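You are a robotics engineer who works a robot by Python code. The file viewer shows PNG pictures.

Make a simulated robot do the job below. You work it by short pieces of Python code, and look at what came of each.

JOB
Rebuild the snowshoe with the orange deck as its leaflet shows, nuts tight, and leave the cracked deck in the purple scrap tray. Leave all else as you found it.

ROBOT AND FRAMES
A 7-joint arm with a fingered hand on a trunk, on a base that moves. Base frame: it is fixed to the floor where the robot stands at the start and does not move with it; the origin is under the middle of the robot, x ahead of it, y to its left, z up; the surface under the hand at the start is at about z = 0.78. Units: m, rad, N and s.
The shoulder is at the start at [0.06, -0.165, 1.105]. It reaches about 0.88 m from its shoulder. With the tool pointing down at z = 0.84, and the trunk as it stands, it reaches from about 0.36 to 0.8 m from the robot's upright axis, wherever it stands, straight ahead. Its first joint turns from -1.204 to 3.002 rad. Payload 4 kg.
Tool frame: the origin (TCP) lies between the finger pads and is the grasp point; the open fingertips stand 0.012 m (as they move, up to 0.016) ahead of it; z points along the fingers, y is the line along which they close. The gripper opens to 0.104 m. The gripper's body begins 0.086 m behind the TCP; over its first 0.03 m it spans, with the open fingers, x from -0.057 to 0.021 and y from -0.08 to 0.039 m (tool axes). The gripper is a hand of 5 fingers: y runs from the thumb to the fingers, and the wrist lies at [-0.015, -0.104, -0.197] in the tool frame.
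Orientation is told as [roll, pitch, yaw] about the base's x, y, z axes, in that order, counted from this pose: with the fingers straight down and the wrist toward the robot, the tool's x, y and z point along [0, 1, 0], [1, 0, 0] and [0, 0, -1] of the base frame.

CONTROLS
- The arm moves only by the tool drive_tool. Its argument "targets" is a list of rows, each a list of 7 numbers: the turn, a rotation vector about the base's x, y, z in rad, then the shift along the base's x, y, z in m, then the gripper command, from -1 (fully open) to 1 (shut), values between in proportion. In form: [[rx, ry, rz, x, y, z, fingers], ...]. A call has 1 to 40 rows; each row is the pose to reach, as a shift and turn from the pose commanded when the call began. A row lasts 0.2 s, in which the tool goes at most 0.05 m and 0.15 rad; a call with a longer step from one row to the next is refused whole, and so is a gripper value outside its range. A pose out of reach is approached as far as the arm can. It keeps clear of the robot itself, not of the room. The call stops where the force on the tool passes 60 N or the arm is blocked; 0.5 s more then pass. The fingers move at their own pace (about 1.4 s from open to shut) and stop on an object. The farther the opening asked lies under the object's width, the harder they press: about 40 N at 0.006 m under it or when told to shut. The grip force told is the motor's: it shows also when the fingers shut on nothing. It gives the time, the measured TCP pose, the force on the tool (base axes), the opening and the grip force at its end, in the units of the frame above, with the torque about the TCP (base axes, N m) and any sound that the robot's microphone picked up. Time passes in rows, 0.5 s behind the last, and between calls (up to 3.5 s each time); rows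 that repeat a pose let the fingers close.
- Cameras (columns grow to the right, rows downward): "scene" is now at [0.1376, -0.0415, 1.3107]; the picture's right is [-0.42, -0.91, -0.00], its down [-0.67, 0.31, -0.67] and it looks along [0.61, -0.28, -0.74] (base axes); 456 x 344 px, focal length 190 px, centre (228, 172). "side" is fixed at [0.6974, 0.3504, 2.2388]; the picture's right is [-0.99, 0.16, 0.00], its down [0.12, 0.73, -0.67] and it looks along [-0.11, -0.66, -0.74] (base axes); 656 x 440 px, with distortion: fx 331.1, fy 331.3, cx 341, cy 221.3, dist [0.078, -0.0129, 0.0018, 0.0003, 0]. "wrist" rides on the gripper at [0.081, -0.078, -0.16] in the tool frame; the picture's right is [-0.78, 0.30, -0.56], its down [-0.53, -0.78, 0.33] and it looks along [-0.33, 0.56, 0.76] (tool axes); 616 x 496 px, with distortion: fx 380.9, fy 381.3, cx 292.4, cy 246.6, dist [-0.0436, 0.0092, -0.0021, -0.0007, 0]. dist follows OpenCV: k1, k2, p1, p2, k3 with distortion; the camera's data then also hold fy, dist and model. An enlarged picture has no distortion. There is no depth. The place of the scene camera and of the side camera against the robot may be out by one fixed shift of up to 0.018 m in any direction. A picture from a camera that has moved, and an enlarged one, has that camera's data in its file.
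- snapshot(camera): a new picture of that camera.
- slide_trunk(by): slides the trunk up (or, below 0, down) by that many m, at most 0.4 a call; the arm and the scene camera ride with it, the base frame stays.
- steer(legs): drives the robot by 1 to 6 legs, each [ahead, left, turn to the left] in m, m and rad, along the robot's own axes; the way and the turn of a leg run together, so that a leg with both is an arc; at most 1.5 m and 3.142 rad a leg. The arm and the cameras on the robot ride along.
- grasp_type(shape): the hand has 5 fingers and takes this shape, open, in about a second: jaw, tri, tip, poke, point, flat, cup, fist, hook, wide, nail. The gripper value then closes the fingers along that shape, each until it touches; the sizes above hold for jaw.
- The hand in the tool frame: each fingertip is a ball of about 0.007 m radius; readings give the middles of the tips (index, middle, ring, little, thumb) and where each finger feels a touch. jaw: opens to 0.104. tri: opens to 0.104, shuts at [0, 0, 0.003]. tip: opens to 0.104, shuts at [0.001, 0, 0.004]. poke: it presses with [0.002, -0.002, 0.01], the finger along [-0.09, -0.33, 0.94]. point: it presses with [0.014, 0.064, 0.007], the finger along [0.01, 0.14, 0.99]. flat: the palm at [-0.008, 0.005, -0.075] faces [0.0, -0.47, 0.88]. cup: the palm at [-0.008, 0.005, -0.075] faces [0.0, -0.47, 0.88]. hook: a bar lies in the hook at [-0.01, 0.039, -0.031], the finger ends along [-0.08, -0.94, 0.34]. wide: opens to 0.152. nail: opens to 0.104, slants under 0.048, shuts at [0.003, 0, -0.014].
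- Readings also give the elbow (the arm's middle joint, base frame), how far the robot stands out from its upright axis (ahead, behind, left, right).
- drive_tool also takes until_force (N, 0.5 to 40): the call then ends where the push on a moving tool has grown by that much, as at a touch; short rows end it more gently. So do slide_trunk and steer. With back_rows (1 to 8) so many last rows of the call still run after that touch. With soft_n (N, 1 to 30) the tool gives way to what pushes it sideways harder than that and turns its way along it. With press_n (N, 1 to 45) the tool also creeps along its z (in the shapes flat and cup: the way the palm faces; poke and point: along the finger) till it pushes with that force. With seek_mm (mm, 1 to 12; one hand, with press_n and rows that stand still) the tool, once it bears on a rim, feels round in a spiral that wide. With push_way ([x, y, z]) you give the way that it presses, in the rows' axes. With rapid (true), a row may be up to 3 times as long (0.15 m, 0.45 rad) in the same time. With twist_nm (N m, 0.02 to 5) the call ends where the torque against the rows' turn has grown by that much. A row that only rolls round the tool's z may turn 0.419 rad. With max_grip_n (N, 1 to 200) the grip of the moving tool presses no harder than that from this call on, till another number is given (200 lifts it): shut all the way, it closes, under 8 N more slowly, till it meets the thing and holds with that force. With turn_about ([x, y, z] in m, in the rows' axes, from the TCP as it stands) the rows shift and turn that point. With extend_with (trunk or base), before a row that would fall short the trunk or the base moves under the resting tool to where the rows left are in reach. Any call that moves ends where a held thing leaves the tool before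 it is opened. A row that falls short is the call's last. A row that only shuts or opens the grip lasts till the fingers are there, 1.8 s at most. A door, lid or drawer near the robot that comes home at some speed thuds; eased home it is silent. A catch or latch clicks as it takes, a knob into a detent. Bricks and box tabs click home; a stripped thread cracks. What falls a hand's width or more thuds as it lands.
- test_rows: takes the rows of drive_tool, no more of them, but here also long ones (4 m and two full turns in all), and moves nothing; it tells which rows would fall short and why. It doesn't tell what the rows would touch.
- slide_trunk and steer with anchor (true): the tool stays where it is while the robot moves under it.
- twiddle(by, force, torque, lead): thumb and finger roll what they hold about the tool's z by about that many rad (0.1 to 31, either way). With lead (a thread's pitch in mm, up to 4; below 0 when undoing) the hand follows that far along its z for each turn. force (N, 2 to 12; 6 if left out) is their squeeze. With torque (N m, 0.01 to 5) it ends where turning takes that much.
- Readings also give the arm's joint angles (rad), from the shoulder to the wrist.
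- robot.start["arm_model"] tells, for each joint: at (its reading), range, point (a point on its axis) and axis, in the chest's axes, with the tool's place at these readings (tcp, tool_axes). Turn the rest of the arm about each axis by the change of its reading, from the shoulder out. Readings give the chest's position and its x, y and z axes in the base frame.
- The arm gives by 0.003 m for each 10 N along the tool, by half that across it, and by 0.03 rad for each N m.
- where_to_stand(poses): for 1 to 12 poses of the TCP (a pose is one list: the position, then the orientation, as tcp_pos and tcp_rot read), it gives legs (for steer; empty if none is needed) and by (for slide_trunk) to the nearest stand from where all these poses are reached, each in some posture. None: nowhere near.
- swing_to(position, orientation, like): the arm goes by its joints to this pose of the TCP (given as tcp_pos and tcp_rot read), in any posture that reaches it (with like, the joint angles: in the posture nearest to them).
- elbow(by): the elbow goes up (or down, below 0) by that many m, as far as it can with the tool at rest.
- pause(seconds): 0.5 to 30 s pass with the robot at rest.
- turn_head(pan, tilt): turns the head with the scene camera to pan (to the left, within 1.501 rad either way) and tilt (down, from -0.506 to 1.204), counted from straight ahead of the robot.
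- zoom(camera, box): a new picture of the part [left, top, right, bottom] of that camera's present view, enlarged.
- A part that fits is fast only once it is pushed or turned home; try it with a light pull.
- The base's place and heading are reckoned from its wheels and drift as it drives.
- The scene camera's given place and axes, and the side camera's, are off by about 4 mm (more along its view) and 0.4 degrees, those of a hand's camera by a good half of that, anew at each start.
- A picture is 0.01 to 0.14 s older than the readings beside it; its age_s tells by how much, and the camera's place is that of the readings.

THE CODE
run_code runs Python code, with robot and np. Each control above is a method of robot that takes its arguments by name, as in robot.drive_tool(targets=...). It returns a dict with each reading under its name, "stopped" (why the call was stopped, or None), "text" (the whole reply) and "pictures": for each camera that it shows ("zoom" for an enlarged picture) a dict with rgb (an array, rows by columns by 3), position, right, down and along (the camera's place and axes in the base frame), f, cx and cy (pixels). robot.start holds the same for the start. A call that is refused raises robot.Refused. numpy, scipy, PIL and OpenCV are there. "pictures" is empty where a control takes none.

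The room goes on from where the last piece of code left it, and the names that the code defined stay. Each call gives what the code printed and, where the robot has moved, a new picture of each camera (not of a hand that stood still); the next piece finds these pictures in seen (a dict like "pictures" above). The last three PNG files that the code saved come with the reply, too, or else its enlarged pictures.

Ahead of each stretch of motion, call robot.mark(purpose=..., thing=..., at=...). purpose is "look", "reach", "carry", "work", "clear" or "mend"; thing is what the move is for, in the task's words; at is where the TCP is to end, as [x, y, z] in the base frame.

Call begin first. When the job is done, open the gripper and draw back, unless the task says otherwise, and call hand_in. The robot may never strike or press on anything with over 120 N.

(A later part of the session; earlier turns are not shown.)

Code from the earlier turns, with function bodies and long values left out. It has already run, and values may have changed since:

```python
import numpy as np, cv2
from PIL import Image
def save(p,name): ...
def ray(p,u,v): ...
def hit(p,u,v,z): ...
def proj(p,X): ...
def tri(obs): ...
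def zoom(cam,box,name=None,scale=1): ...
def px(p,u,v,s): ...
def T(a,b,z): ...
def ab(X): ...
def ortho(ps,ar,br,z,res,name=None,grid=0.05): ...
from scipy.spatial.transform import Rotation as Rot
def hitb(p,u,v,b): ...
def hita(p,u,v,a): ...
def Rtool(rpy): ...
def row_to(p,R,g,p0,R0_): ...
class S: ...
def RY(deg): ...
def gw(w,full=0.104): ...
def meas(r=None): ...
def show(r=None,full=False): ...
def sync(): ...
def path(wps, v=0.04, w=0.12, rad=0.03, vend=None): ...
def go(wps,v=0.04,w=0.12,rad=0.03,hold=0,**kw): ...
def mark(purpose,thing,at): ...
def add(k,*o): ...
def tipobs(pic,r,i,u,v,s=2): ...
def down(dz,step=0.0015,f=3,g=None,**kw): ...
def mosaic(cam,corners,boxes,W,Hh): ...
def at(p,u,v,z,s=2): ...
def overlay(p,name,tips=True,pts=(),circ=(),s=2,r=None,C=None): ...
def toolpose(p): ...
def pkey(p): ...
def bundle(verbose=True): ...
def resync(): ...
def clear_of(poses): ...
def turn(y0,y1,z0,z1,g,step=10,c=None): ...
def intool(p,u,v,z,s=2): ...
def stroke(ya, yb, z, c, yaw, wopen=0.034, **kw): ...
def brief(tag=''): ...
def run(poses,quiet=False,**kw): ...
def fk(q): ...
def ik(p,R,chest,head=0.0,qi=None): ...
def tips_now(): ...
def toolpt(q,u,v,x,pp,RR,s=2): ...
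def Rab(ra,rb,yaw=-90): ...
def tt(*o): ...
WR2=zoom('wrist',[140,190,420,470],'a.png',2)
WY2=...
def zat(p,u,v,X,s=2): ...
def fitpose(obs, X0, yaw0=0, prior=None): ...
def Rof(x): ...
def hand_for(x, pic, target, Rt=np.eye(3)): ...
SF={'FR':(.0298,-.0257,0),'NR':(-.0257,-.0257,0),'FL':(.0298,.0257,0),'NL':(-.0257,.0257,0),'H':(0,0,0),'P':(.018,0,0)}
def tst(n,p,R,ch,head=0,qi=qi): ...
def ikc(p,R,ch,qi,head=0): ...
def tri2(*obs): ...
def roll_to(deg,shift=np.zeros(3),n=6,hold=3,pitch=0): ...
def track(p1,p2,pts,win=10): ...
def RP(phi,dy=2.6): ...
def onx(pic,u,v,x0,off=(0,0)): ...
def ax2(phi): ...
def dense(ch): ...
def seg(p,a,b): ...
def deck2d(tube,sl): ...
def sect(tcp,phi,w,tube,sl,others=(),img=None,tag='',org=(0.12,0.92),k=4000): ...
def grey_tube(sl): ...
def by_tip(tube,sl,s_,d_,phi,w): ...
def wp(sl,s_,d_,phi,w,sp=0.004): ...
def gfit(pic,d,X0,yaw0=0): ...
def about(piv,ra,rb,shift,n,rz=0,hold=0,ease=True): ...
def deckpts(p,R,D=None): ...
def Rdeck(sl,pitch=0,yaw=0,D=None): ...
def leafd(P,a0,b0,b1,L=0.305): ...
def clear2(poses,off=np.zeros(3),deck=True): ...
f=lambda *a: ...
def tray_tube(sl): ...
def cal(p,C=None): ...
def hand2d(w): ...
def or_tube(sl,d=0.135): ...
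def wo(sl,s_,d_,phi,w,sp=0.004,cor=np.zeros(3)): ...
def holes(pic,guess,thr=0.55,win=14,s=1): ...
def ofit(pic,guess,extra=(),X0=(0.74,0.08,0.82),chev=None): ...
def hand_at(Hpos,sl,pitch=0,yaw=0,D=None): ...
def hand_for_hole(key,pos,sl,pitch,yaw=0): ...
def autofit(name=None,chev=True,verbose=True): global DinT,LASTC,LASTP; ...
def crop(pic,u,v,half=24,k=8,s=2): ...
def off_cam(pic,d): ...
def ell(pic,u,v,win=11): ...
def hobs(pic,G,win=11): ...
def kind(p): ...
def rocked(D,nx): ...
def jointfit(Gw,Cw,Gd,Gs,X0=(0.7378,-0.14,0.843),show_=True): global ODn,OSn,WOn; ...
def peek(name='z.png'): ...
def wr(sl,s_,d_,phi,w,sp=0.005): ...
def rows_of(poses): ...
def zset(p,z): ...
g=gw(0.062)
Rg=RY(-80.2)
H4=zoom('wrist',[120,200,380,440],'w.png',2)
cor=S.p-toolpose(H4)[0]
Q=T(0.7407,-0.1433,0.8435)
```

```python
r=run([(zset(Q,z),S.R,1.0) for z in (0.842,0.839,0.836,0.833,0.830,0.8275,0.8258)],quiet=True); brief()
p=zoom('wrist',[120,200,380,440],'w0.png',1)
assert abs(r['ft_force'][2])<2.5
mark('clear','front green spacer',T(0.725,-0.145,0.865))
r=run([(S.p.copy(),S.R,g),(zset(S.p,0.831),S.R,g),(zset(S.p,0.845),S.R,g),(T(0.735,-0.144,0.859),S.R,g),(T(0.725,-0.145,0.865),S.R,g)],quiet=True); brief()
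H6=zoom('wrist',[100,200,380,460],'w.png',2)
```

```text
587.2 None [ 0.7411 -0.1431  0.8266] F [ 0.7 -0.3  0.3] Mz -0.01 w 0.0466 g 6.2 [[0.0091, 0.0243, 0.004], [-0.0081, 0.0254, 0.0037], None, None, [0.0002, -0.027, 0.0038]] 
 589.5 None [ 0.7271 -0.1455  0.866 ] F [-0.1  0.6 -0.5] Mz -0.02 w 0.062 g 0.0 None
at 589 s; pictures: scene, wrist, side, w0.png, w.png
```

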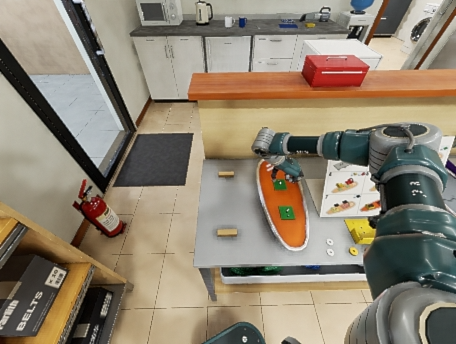

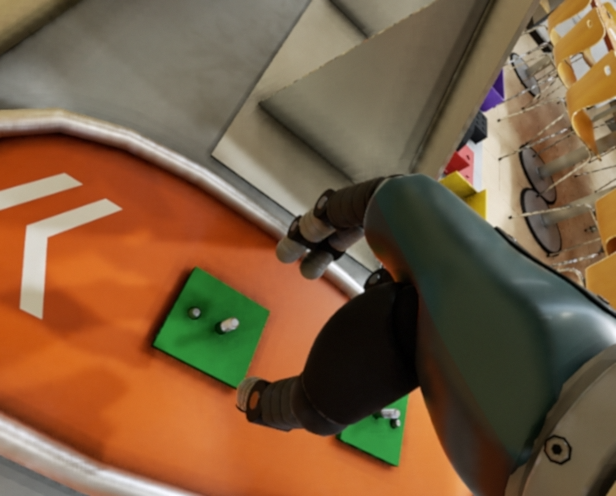

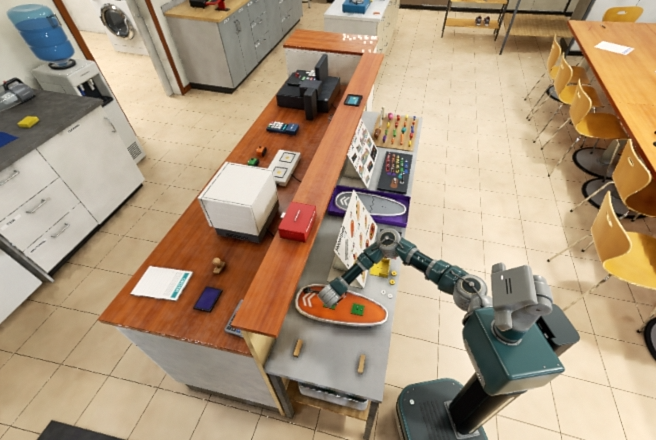

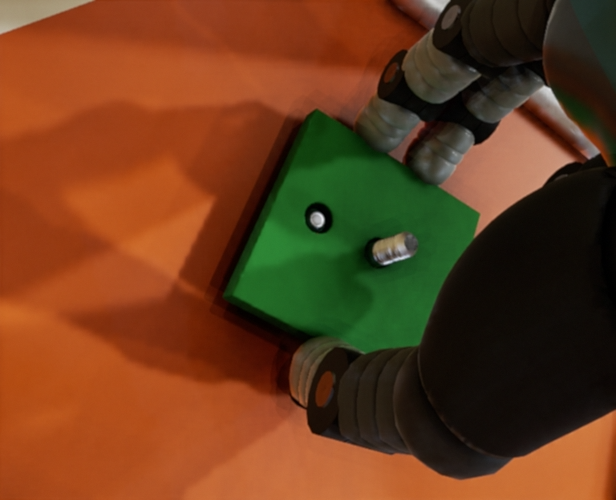

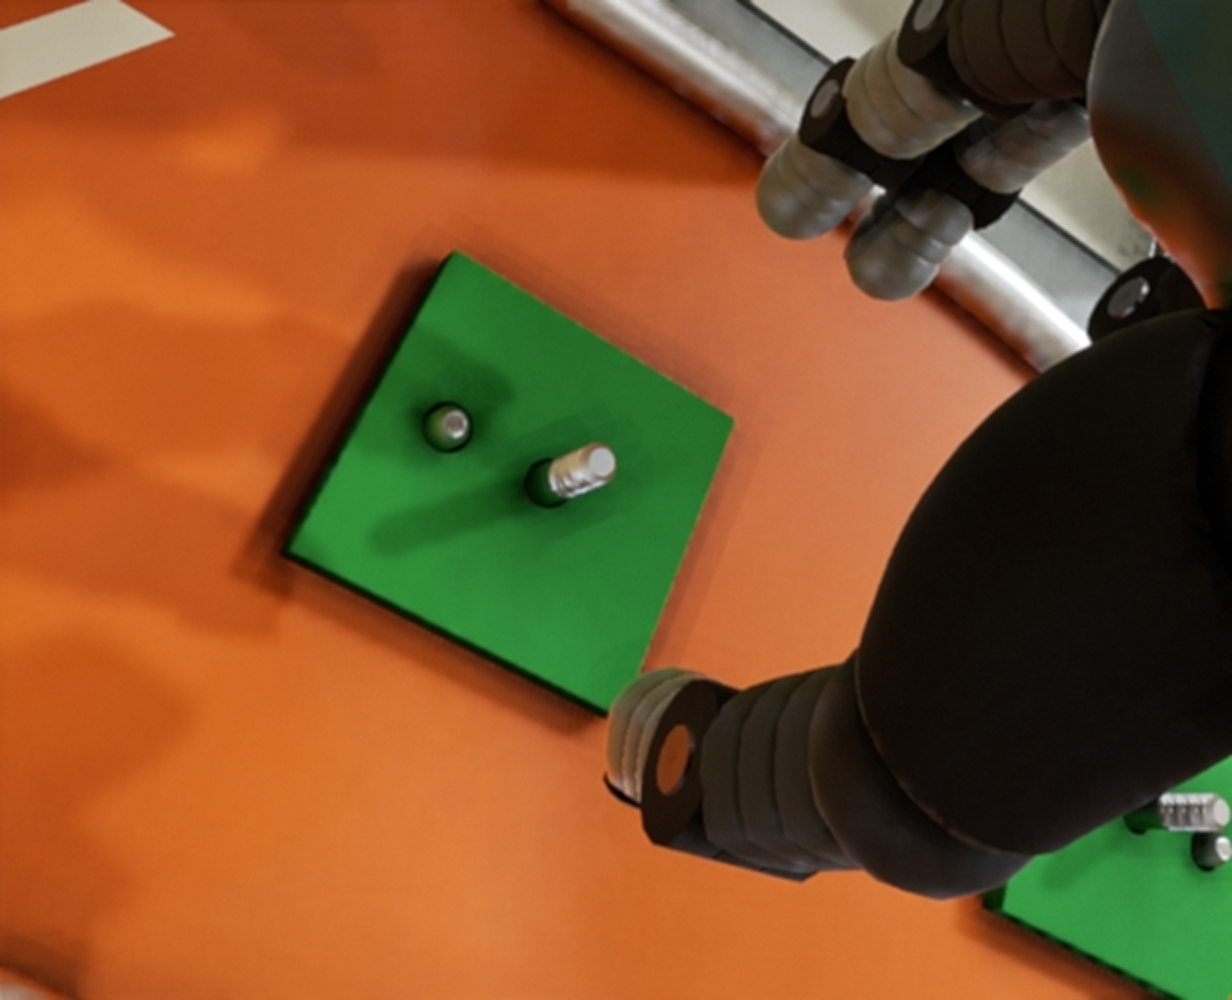

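```python
ims=[globals()[k]['rgb'] for k in ('WR1','WR2','WR3','WY1','WY2','WY3')]
print([i.shape for i in ims])
h=min(i.shape[0] for i in ims);w=min(i.shape[1] for i in ims)
Image.fromarray(np.vstack([np.hstack([i[:h,:w] for i in ims[:3]]),np.hstack([i[:h,:w] for i in ims[3:]])])).save('ref.png')
p=zoom('side',[340,225,420,320],'s.png',2)
```

```text
[(500, 616, 3), (500, 616, 3), (500, 616, 3), (500, 616, 3), (500, 616, 3), (500, 616, 3)]
at 589 s; pictures: ref.png, s.png
```

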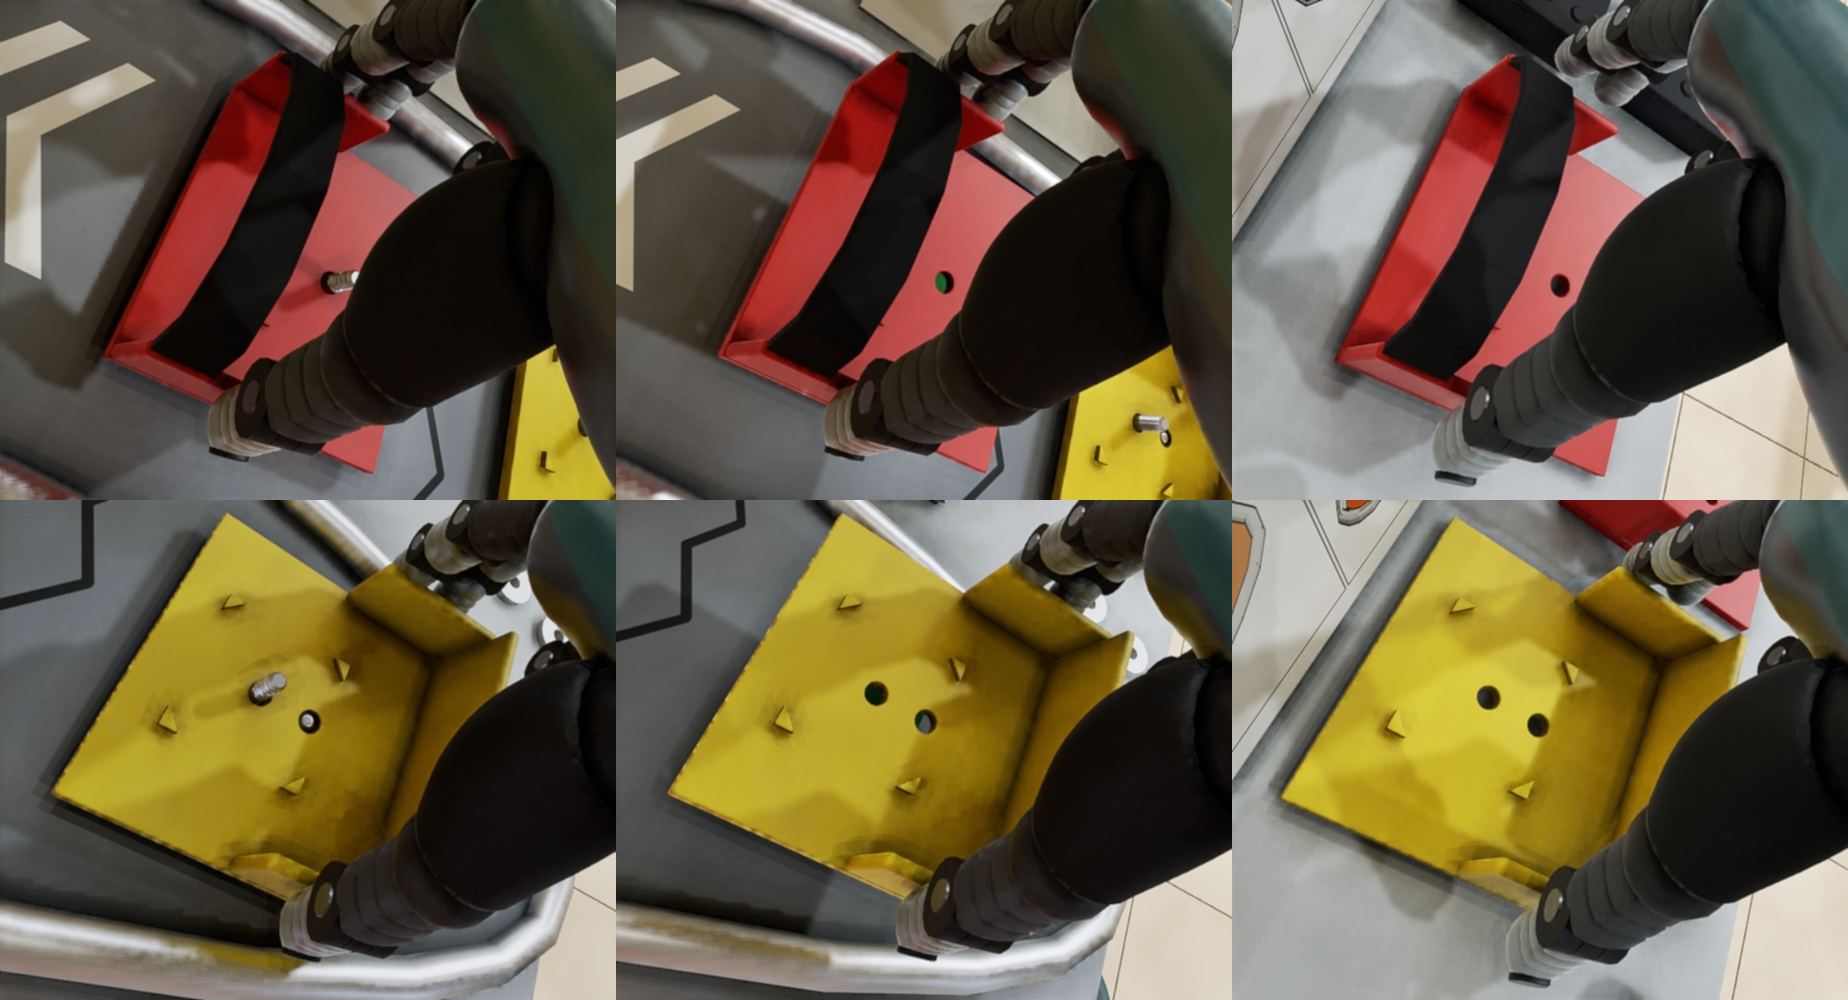

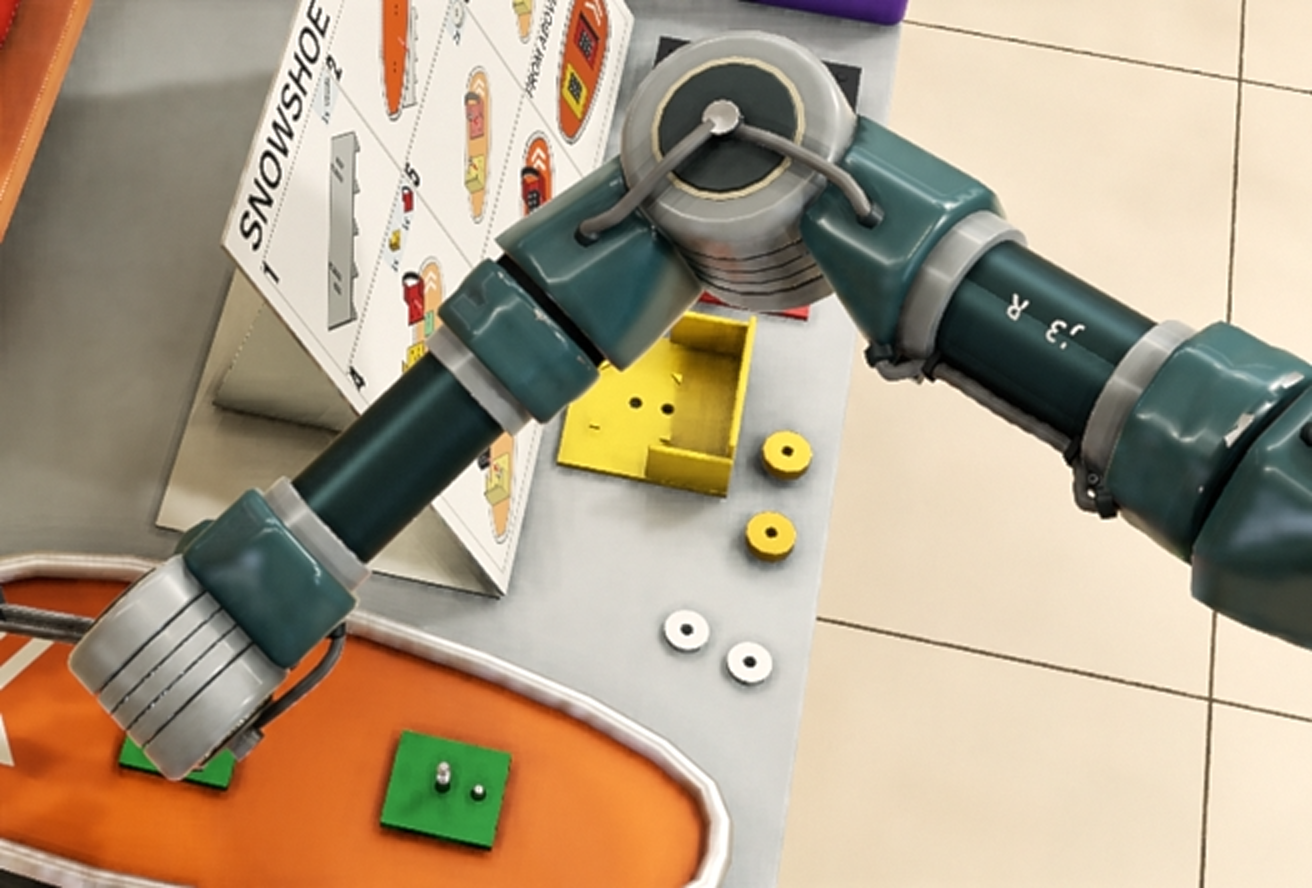

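```python
Q=T(0.52,-0.412,0.848)
mark('reach','yellow binding',zset(Q,0.8129))
r=go([(T(0.60,-0.17,0.872),RY(-90),-0.6),(T(0.52,-0.26,0.872),RY(-90),-1.0),(T(0.52,-0.405,0.868),RY(-90),-1.0),(Q,RY(-90),-1.0,0.02)],quiet=True,hold=1); brief()
Y0=zoom('wrist',[100,190,380,470],'w.png',2)
```

```text
592.9 None [ 0.52   -0.411   0.8481] F [ 0.1  0.2 -1. ] Mz 0.01 w 0.0979 g 0.1 None
at 593 s; pictures: scene, wrist, side, w.png
```

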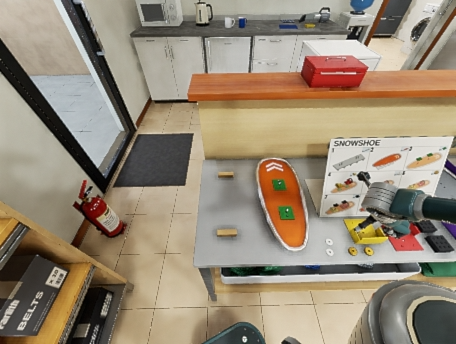

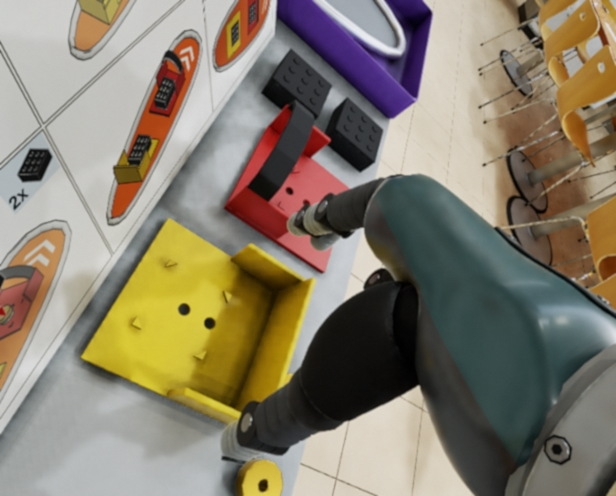

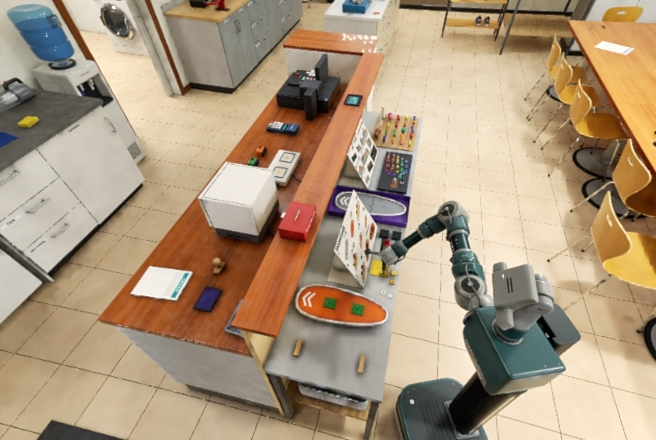

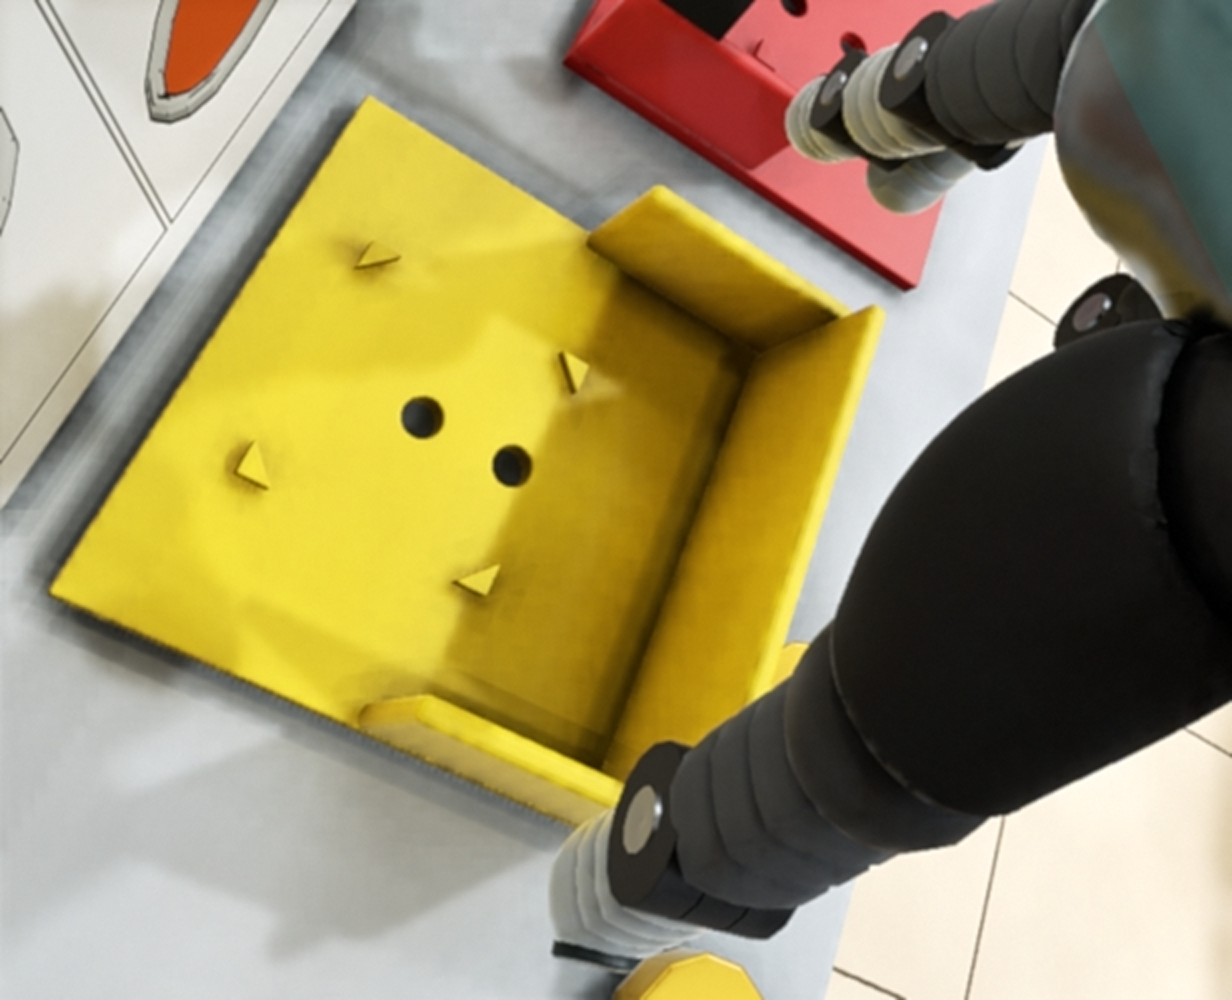

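```python
cor=S.p-toolpose(Y0)[0]; print('cor',np.round(ab(cor),4))
for n_,(u,v) in dict(H=(422.5,416.5),P=(512,465),FR=(372,96),FL=(53,590)).items(): print(n_,f(Y0,u,v,0.7855))
# earlier hold, in the tool frame (old frame pictures: only relative)
def in_tool(p,u,v,dz,s=2):
    pp,Rr=toolpose(p); q=cal(p); _,uu,vv=px(p,u,v,s); X=hit(q,uu,vv,pp[2]+dz); return np.round(Rr.T@(X-pp),4)
print(in_tool(WY2,260*2,193*2,-0.0253),in_tool(WY2,309*2,221*2,-0.0253))
print(in_tool(WR2,328*2,282*2,-0.031))
```

```text
cor [ 0.0021 -0.0006 -0.0009]
H [ 0.552  -0.4126  0.7855]
P [ 0.5339 -0.4127  0.7855]
FR [ 0.5878 -0.4605  0.7855]
FL [ 0.5876 -0.3642  0.7855]
[ 0.0312 -0.0008  0.0253] [ 0.0132 -0.0008  0.0253]
[-0.0273 -0.001   0.031 ]
at 593 s; pictures: none, as the robot has not moved
```

```python
P=T(0.522,-0.413,0.811); R0=RY(-90)
mark('reach','yellow binding',P)
r=go([(zset(P,0.83),R0,-1.0,0.015),(P,R0,-1.0,0.01)],quiet=True); brief()
r=run([(P,R0,1.0)],quiet=True,max_grip_n=18); brief()
Q=T(0.548,-0.1413,0.878)
mark('carry','yellow binding',Q)
r=run([(zset(P,z),R0,1.0) for z in (0.814,0.821,0.83)],quiet=True); brief()
Y1=zoom('wrist',[100,190,380,470],'w.png',2)
```

```text
595.0 None [ 0.5232 -0.413   0.8116] F [ 0.  -0.5  0.3] Mz 0.04 w 0.0979 g 0.1 None 
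 596.5 None [ 0.5233 -0.4128  0.812 ] F [-0.3 -0.   0. ] Mz -0.02 w 0.0923 g 18.1 [[0.0086, 0.049, -0.0019], [-0.0083, 0.0483, 0.0044], None, None, [-0.0007, -0.0467, -0.0022]] 
 597.5 None [ 0.5228 -0.4123  0.8292] F [ 0.5  1.  -0.4] Mz 0.03 w 0.0923 g 18.3 [[0.0087, 0.0486, -0.0028], [-0.0087, 0.0486, 0.0037], None, None, [-0.0003, -0.0463, -0.0017]]
at 598 s; pictures: scene, wrist, side, w.png
```

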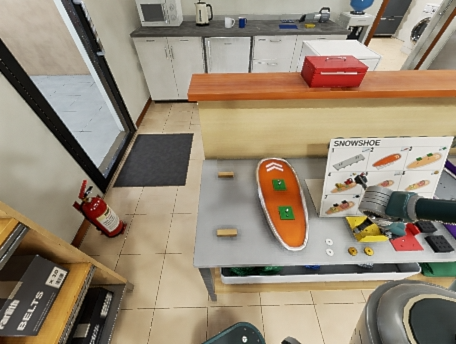

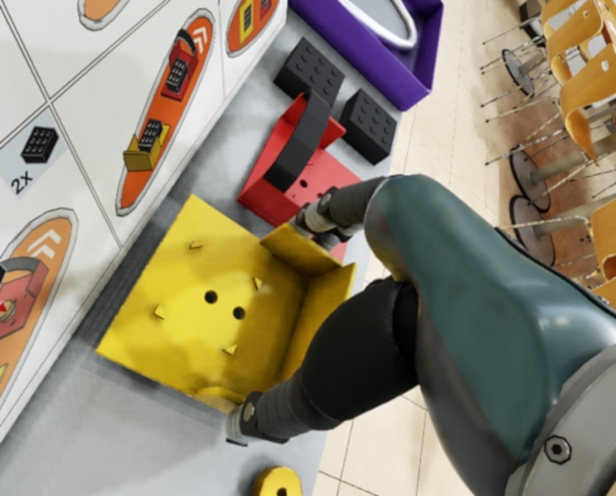

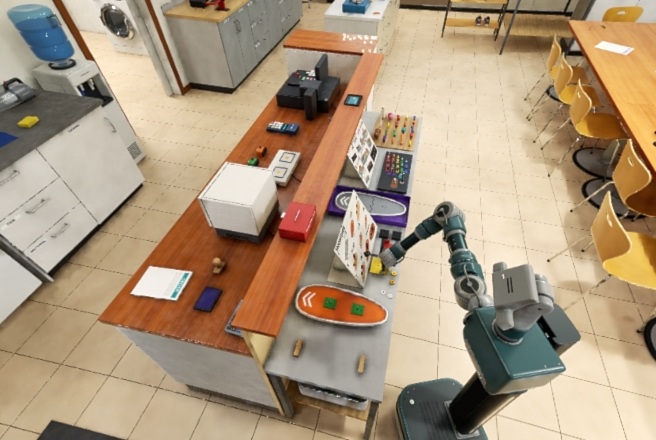

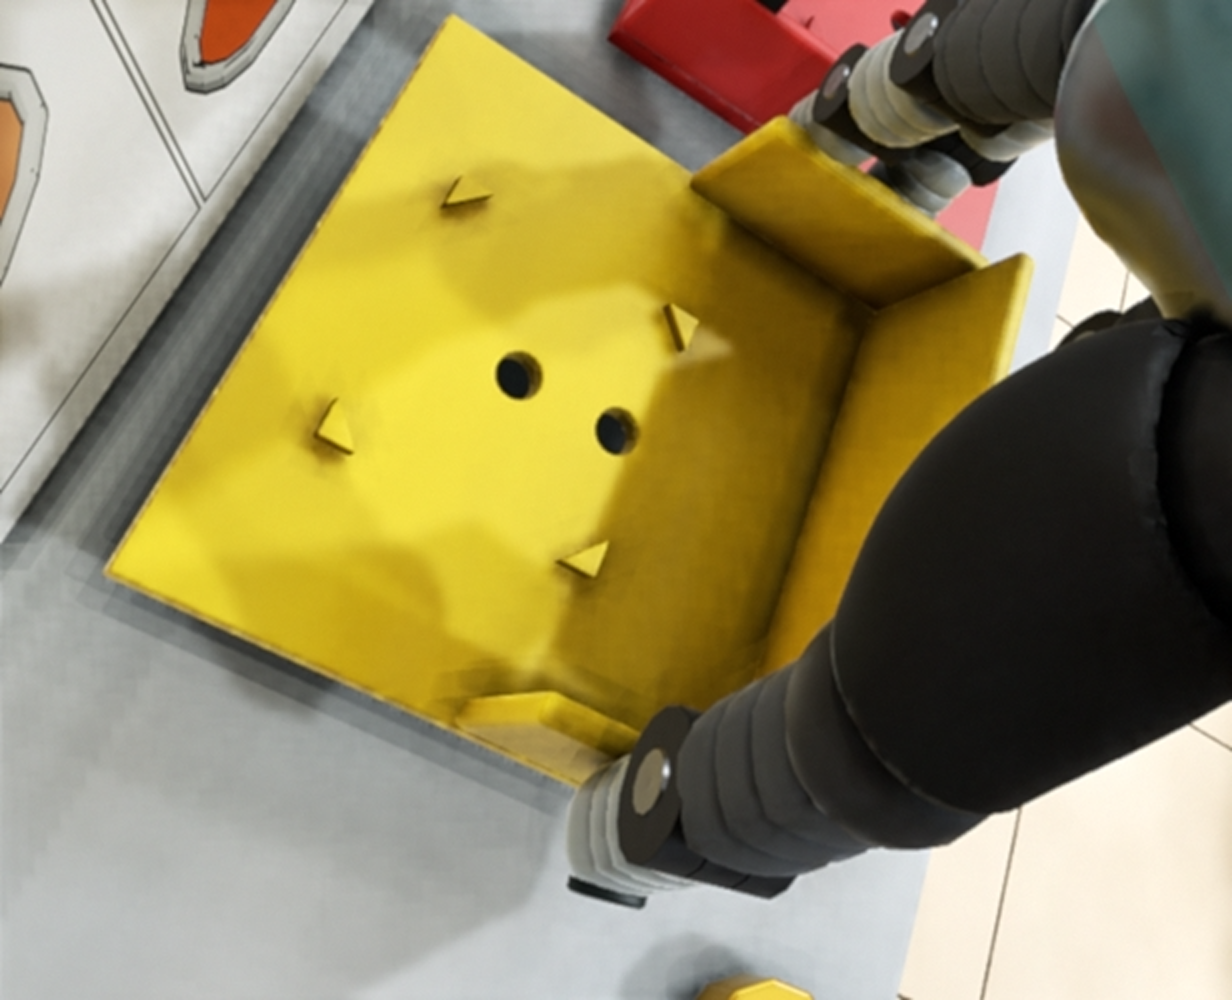

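```python
YB=dict(H=(0,0,0),P=(-0.018,0,0),FR=(0.0357,-0.048,0),FL=(0.0357,0.048,0))
x=fitpose([(Y1,519,375,2,YB['H']),(Y1,617.5,431,2,YB['P']),(Y1,453,14,2,YB['FR']),(Y1,109,570,2,YB['FL'])],[0.554,-0.412,0.804],0)
print(x[:3]-ab(toolpose(Y1)[0]))
Q=T(0.532,-0.1413,0.878)
r=go([(T(0.522,-0.40,0.868),R0,1.0,0.025),(T(0.522,-0.25,0.88),R0,1.0,0.04),(Q,R0,1.0,0.03)],quiet=True,hold=1); brief()
Y2=zoom('wrist',[100,190,380,470],'w.png',2)
```

```text
origin [ 0.5526 -0.4132  0.8046] tilt a,b / yaw [-0.2   0.13  0.47] rms mm 0.004
[ 0.03200598 -0.00048058 -0.0252017 ]
 600.0 None [ 0.5334 -0.1409  0.8786] F [-0.4 -0.3 -0.5] Mz -0.02 w 0.091 g 18.5 [[0.0088, 0.049, -0.0022], [-0.0092, 0.0489, 0.0039], None, None, [0.0007, -0.0471, -0.0039]]
at 600 s; pictures: scene, wrist, side, w.png
```

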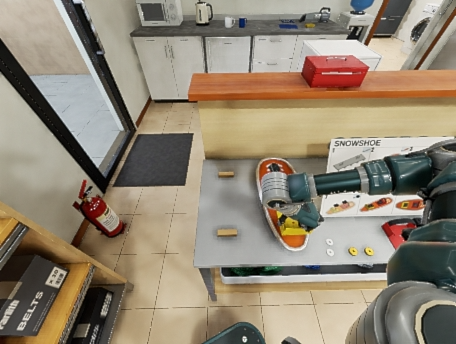

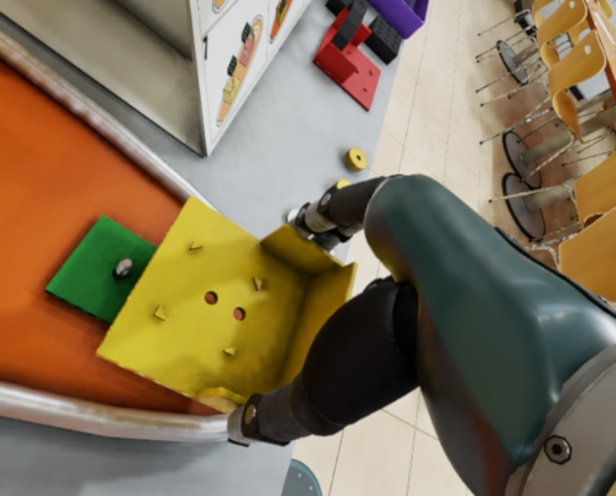

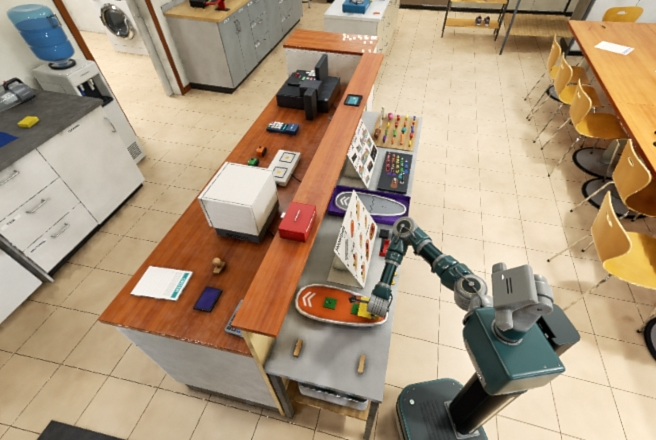

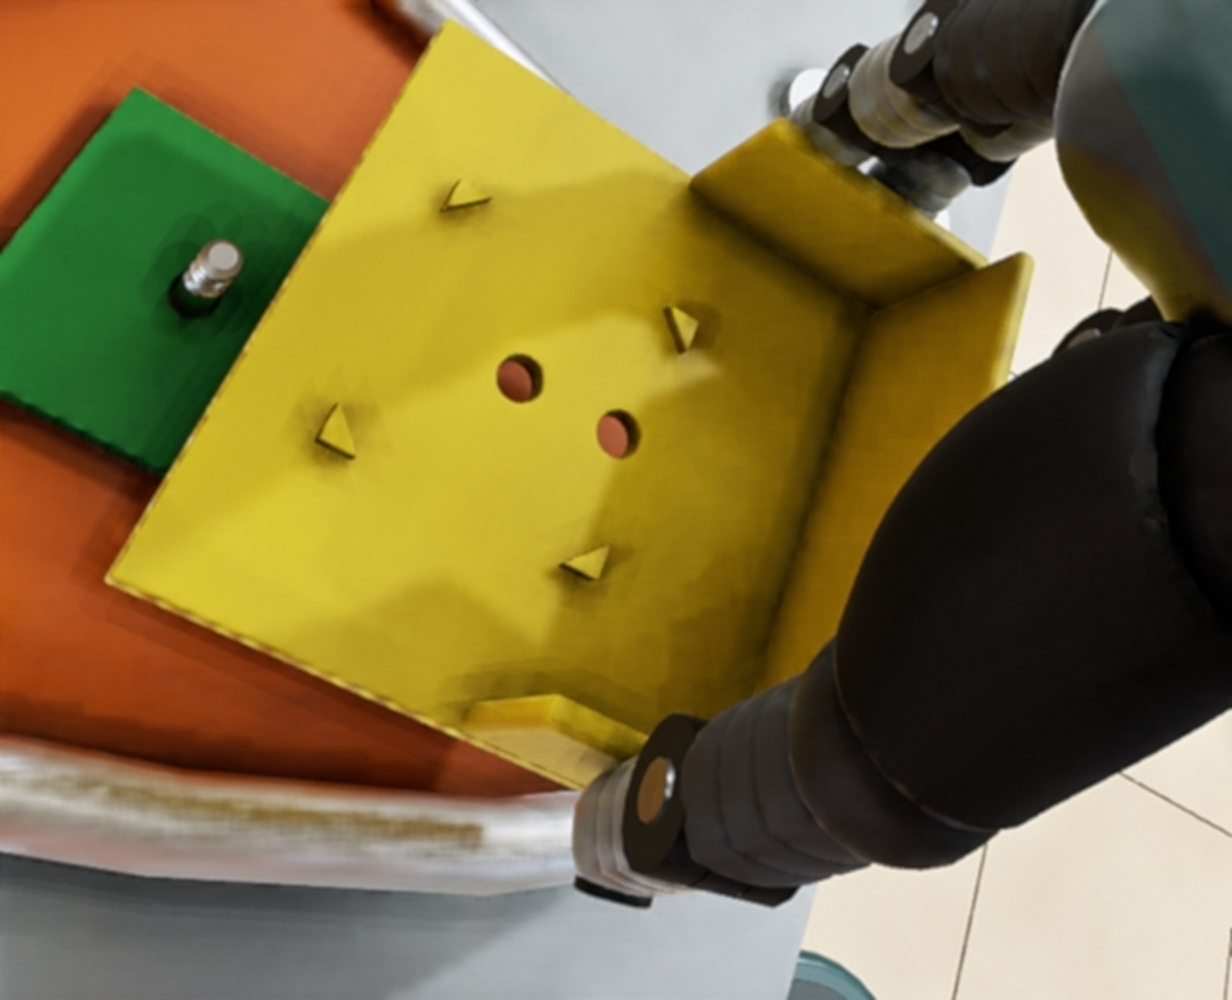

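```python
cor=S.p-toolpose(Y2)[0]; print('cor',np.round(ab(cor),4),np.round(ab(Rot.from_matrix(toolpose(Y2)[1]@S.R.T).as_rotvec())*57.3,2))
x=fitpose([(Y2,520,378.5,2,YB['H']),(Y2,618.5,434,2,YB['P']),(Y2,448,19,2,YB['FR']),(Y2,108,577,2,YB['FL'])],[0.564,-0.141,0.853],0)
print(x[:3]-ab(toolpose(Y2)[0]))
dz=-cor[2]
print('stud',f(Y2,223,256,0.8385),f(Y2,223,256,0.8385+dz),'hole in spacer',f(Y2,192,296,0.8193))
```

```text
cor [ 0.0005 -0.0003 -0.0013] [-0.1   0.02  0.11]
origin [ 0.5636 -0.1406  0.8553] tilt a,b / yaw [1.22 0.32 0.66] rms mm 0.044
[ 0.03209327  0.00037495 -0.02395075]
stud [ 0.6079 -0.1411  0.8385] [ 0.6079 -0.1406  0.8398] hole in spacer [ 0.608  -0.1402  0.8193]
at 600 s; pictures: none, as the robot has not moved
```

```python
Q=T(0.5763,-0.1415,0.8635)
mark('carry','yellow binding',zset(Q,0.8485))
r=go([(zset(Q,0.876),R0,1.0,0.015),(zset(Q,0.870),R0,1.0,0.004),(Q,R0,1.0,0.002)],rad=0.004,quiet=True); brief()
Y3=zoom('wrist',[100,190,380,470],'w.png',2)
```

```text
602.1 None [ 0.5784 -0.1395  0.8642] F [ 0.2  0.5 -0.8] Mz 0.02 w 0.091 g 17.8 [[0.009, 0.0496, -0.0019], [-0.0087, 0.049, 0.0041], None, None, [-0.0001, -0.0471, -0.0031]]
at 602 s; pictures: scene, wrist, side, w.png
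```

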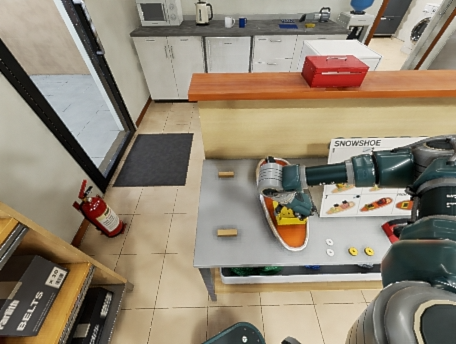

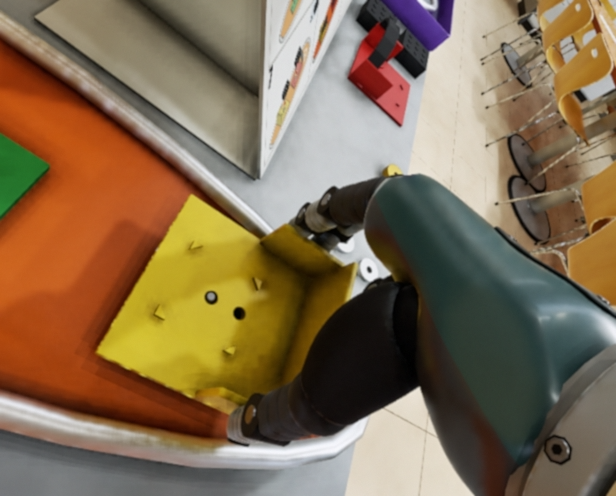

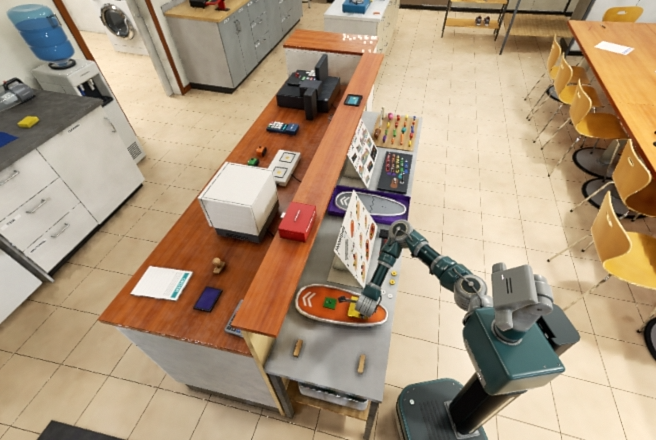

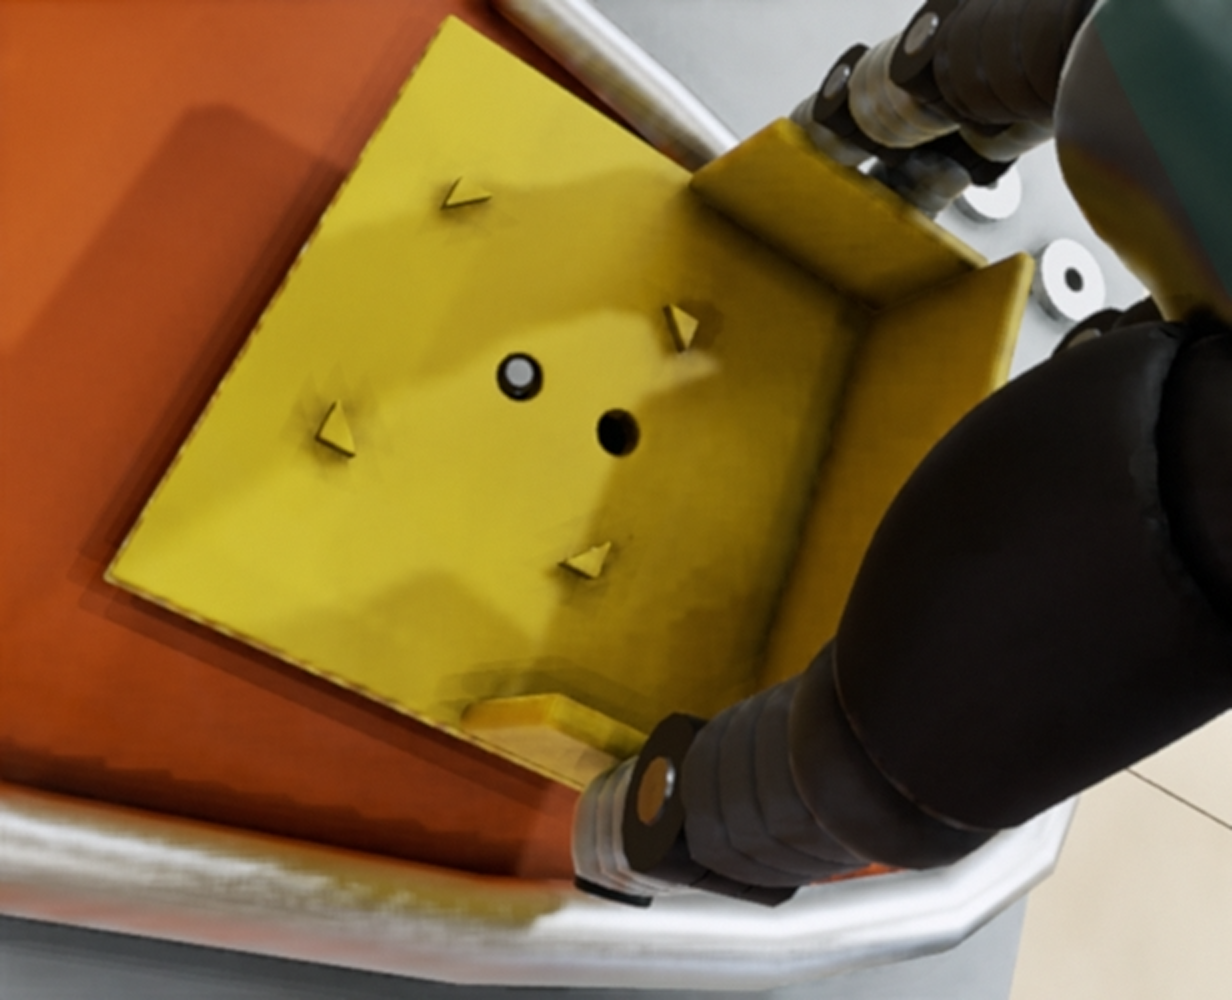

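```python
r=run([(zset(Q,z),R0,1.0) for z in (0.862,0.859,0.856,0.853,0.851,0.8492,0.848)],quiet=True); brief()
Y4=zoom('wrist',[100,190,380,470],'w.png',2)
```

```text
604.4 None [ 0.5773 -0.1428  0.8496] F [-0.6 -0.1 -1. ] Mz -0.02 w 0.0909 g 18.0 [[0.0092, 0.0499, -0.0012], [-0.0094, 0.0487, 0.0043], None, None, [-0.0006, -0.0471, -0.0028]]
at 604 s; pictures: scene, wrist, side, w.png
```

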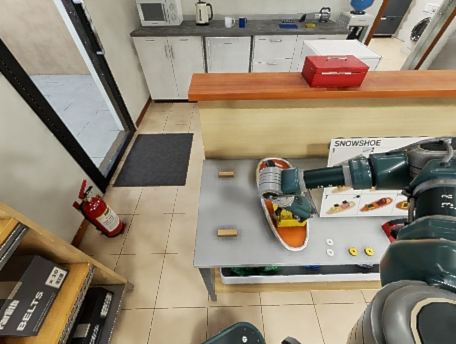

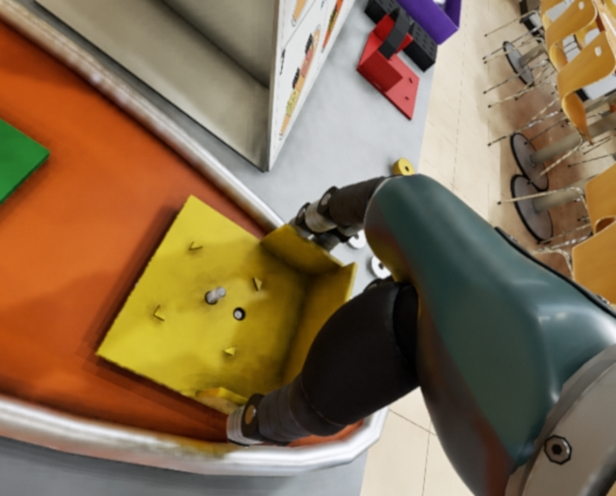

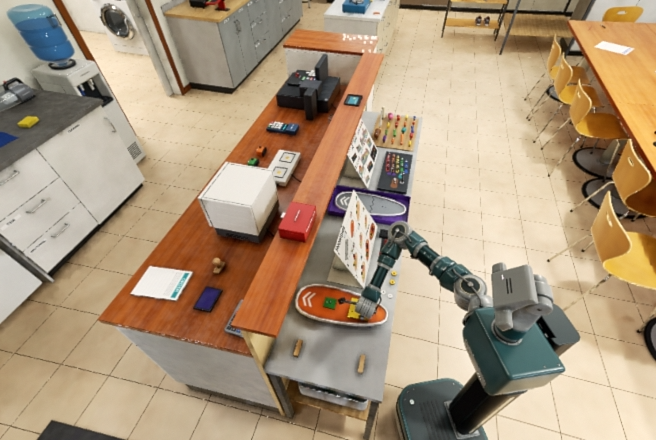

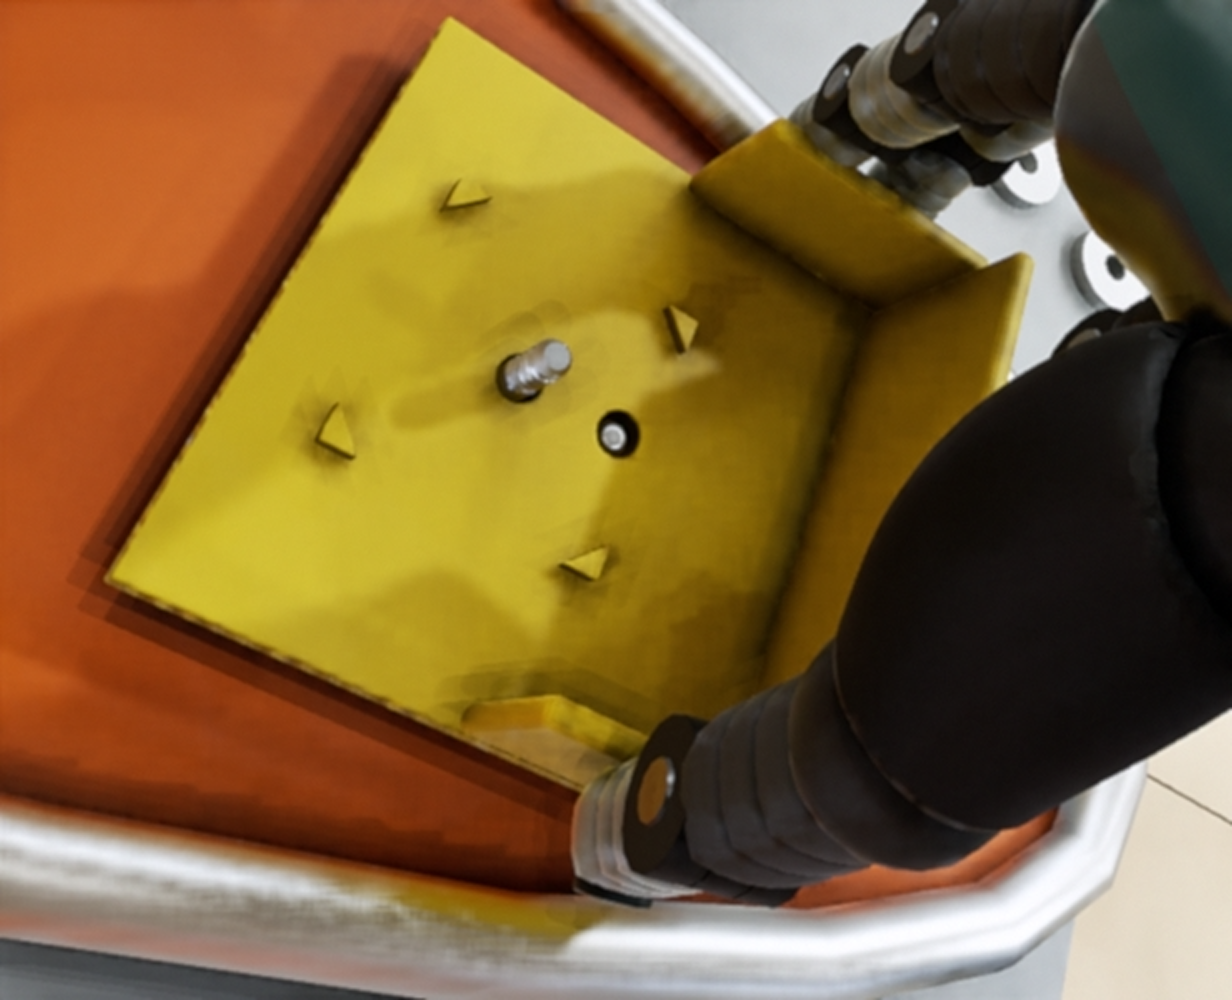

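```python
mark('clear','yellow binding',zset(Q,0.89))
r=run([(Q*[1,1,0]+[0,0,0.848],R0,-1.0)]+[(zset(Q,z),R0,-1.0) for z in (0.854,0.868,0.882,0.89)],quiet=True); brief()
Y5=zoom('wrist',[60,190,340,470],'w0.png',2)
Q=T(0.531,-0.541,0.853)
mark('reach','red binding',zset(Q,0.8165))
r=go([(T(0.53,-0.23,0.895),R0,-1.0),(T(0.525,-0.45,0.885),R0,-1.0),(zset(Q,0.88),R0,-1.0),(Q,R0,-1.0,0.02)],quiet=True,hold=1); brief()
R1=zoom('wrist',[100,170,400,470],'w.png',2)
```

```text
610.6 None [ 0.5776 -0.1406  0.8898] F [-0.1 -0.5  0. ] Mz -0.05 w 0.0969 g 0.1 None 
 615.0 None [ 0.5304 -0.5418  0.8535] F [ 0.7 -0.1  0.8] Mz 0.03 w 0.0969 g 0.0 None
at 615 s; pictures: scene, wrist, side, w0.png, w.png
```

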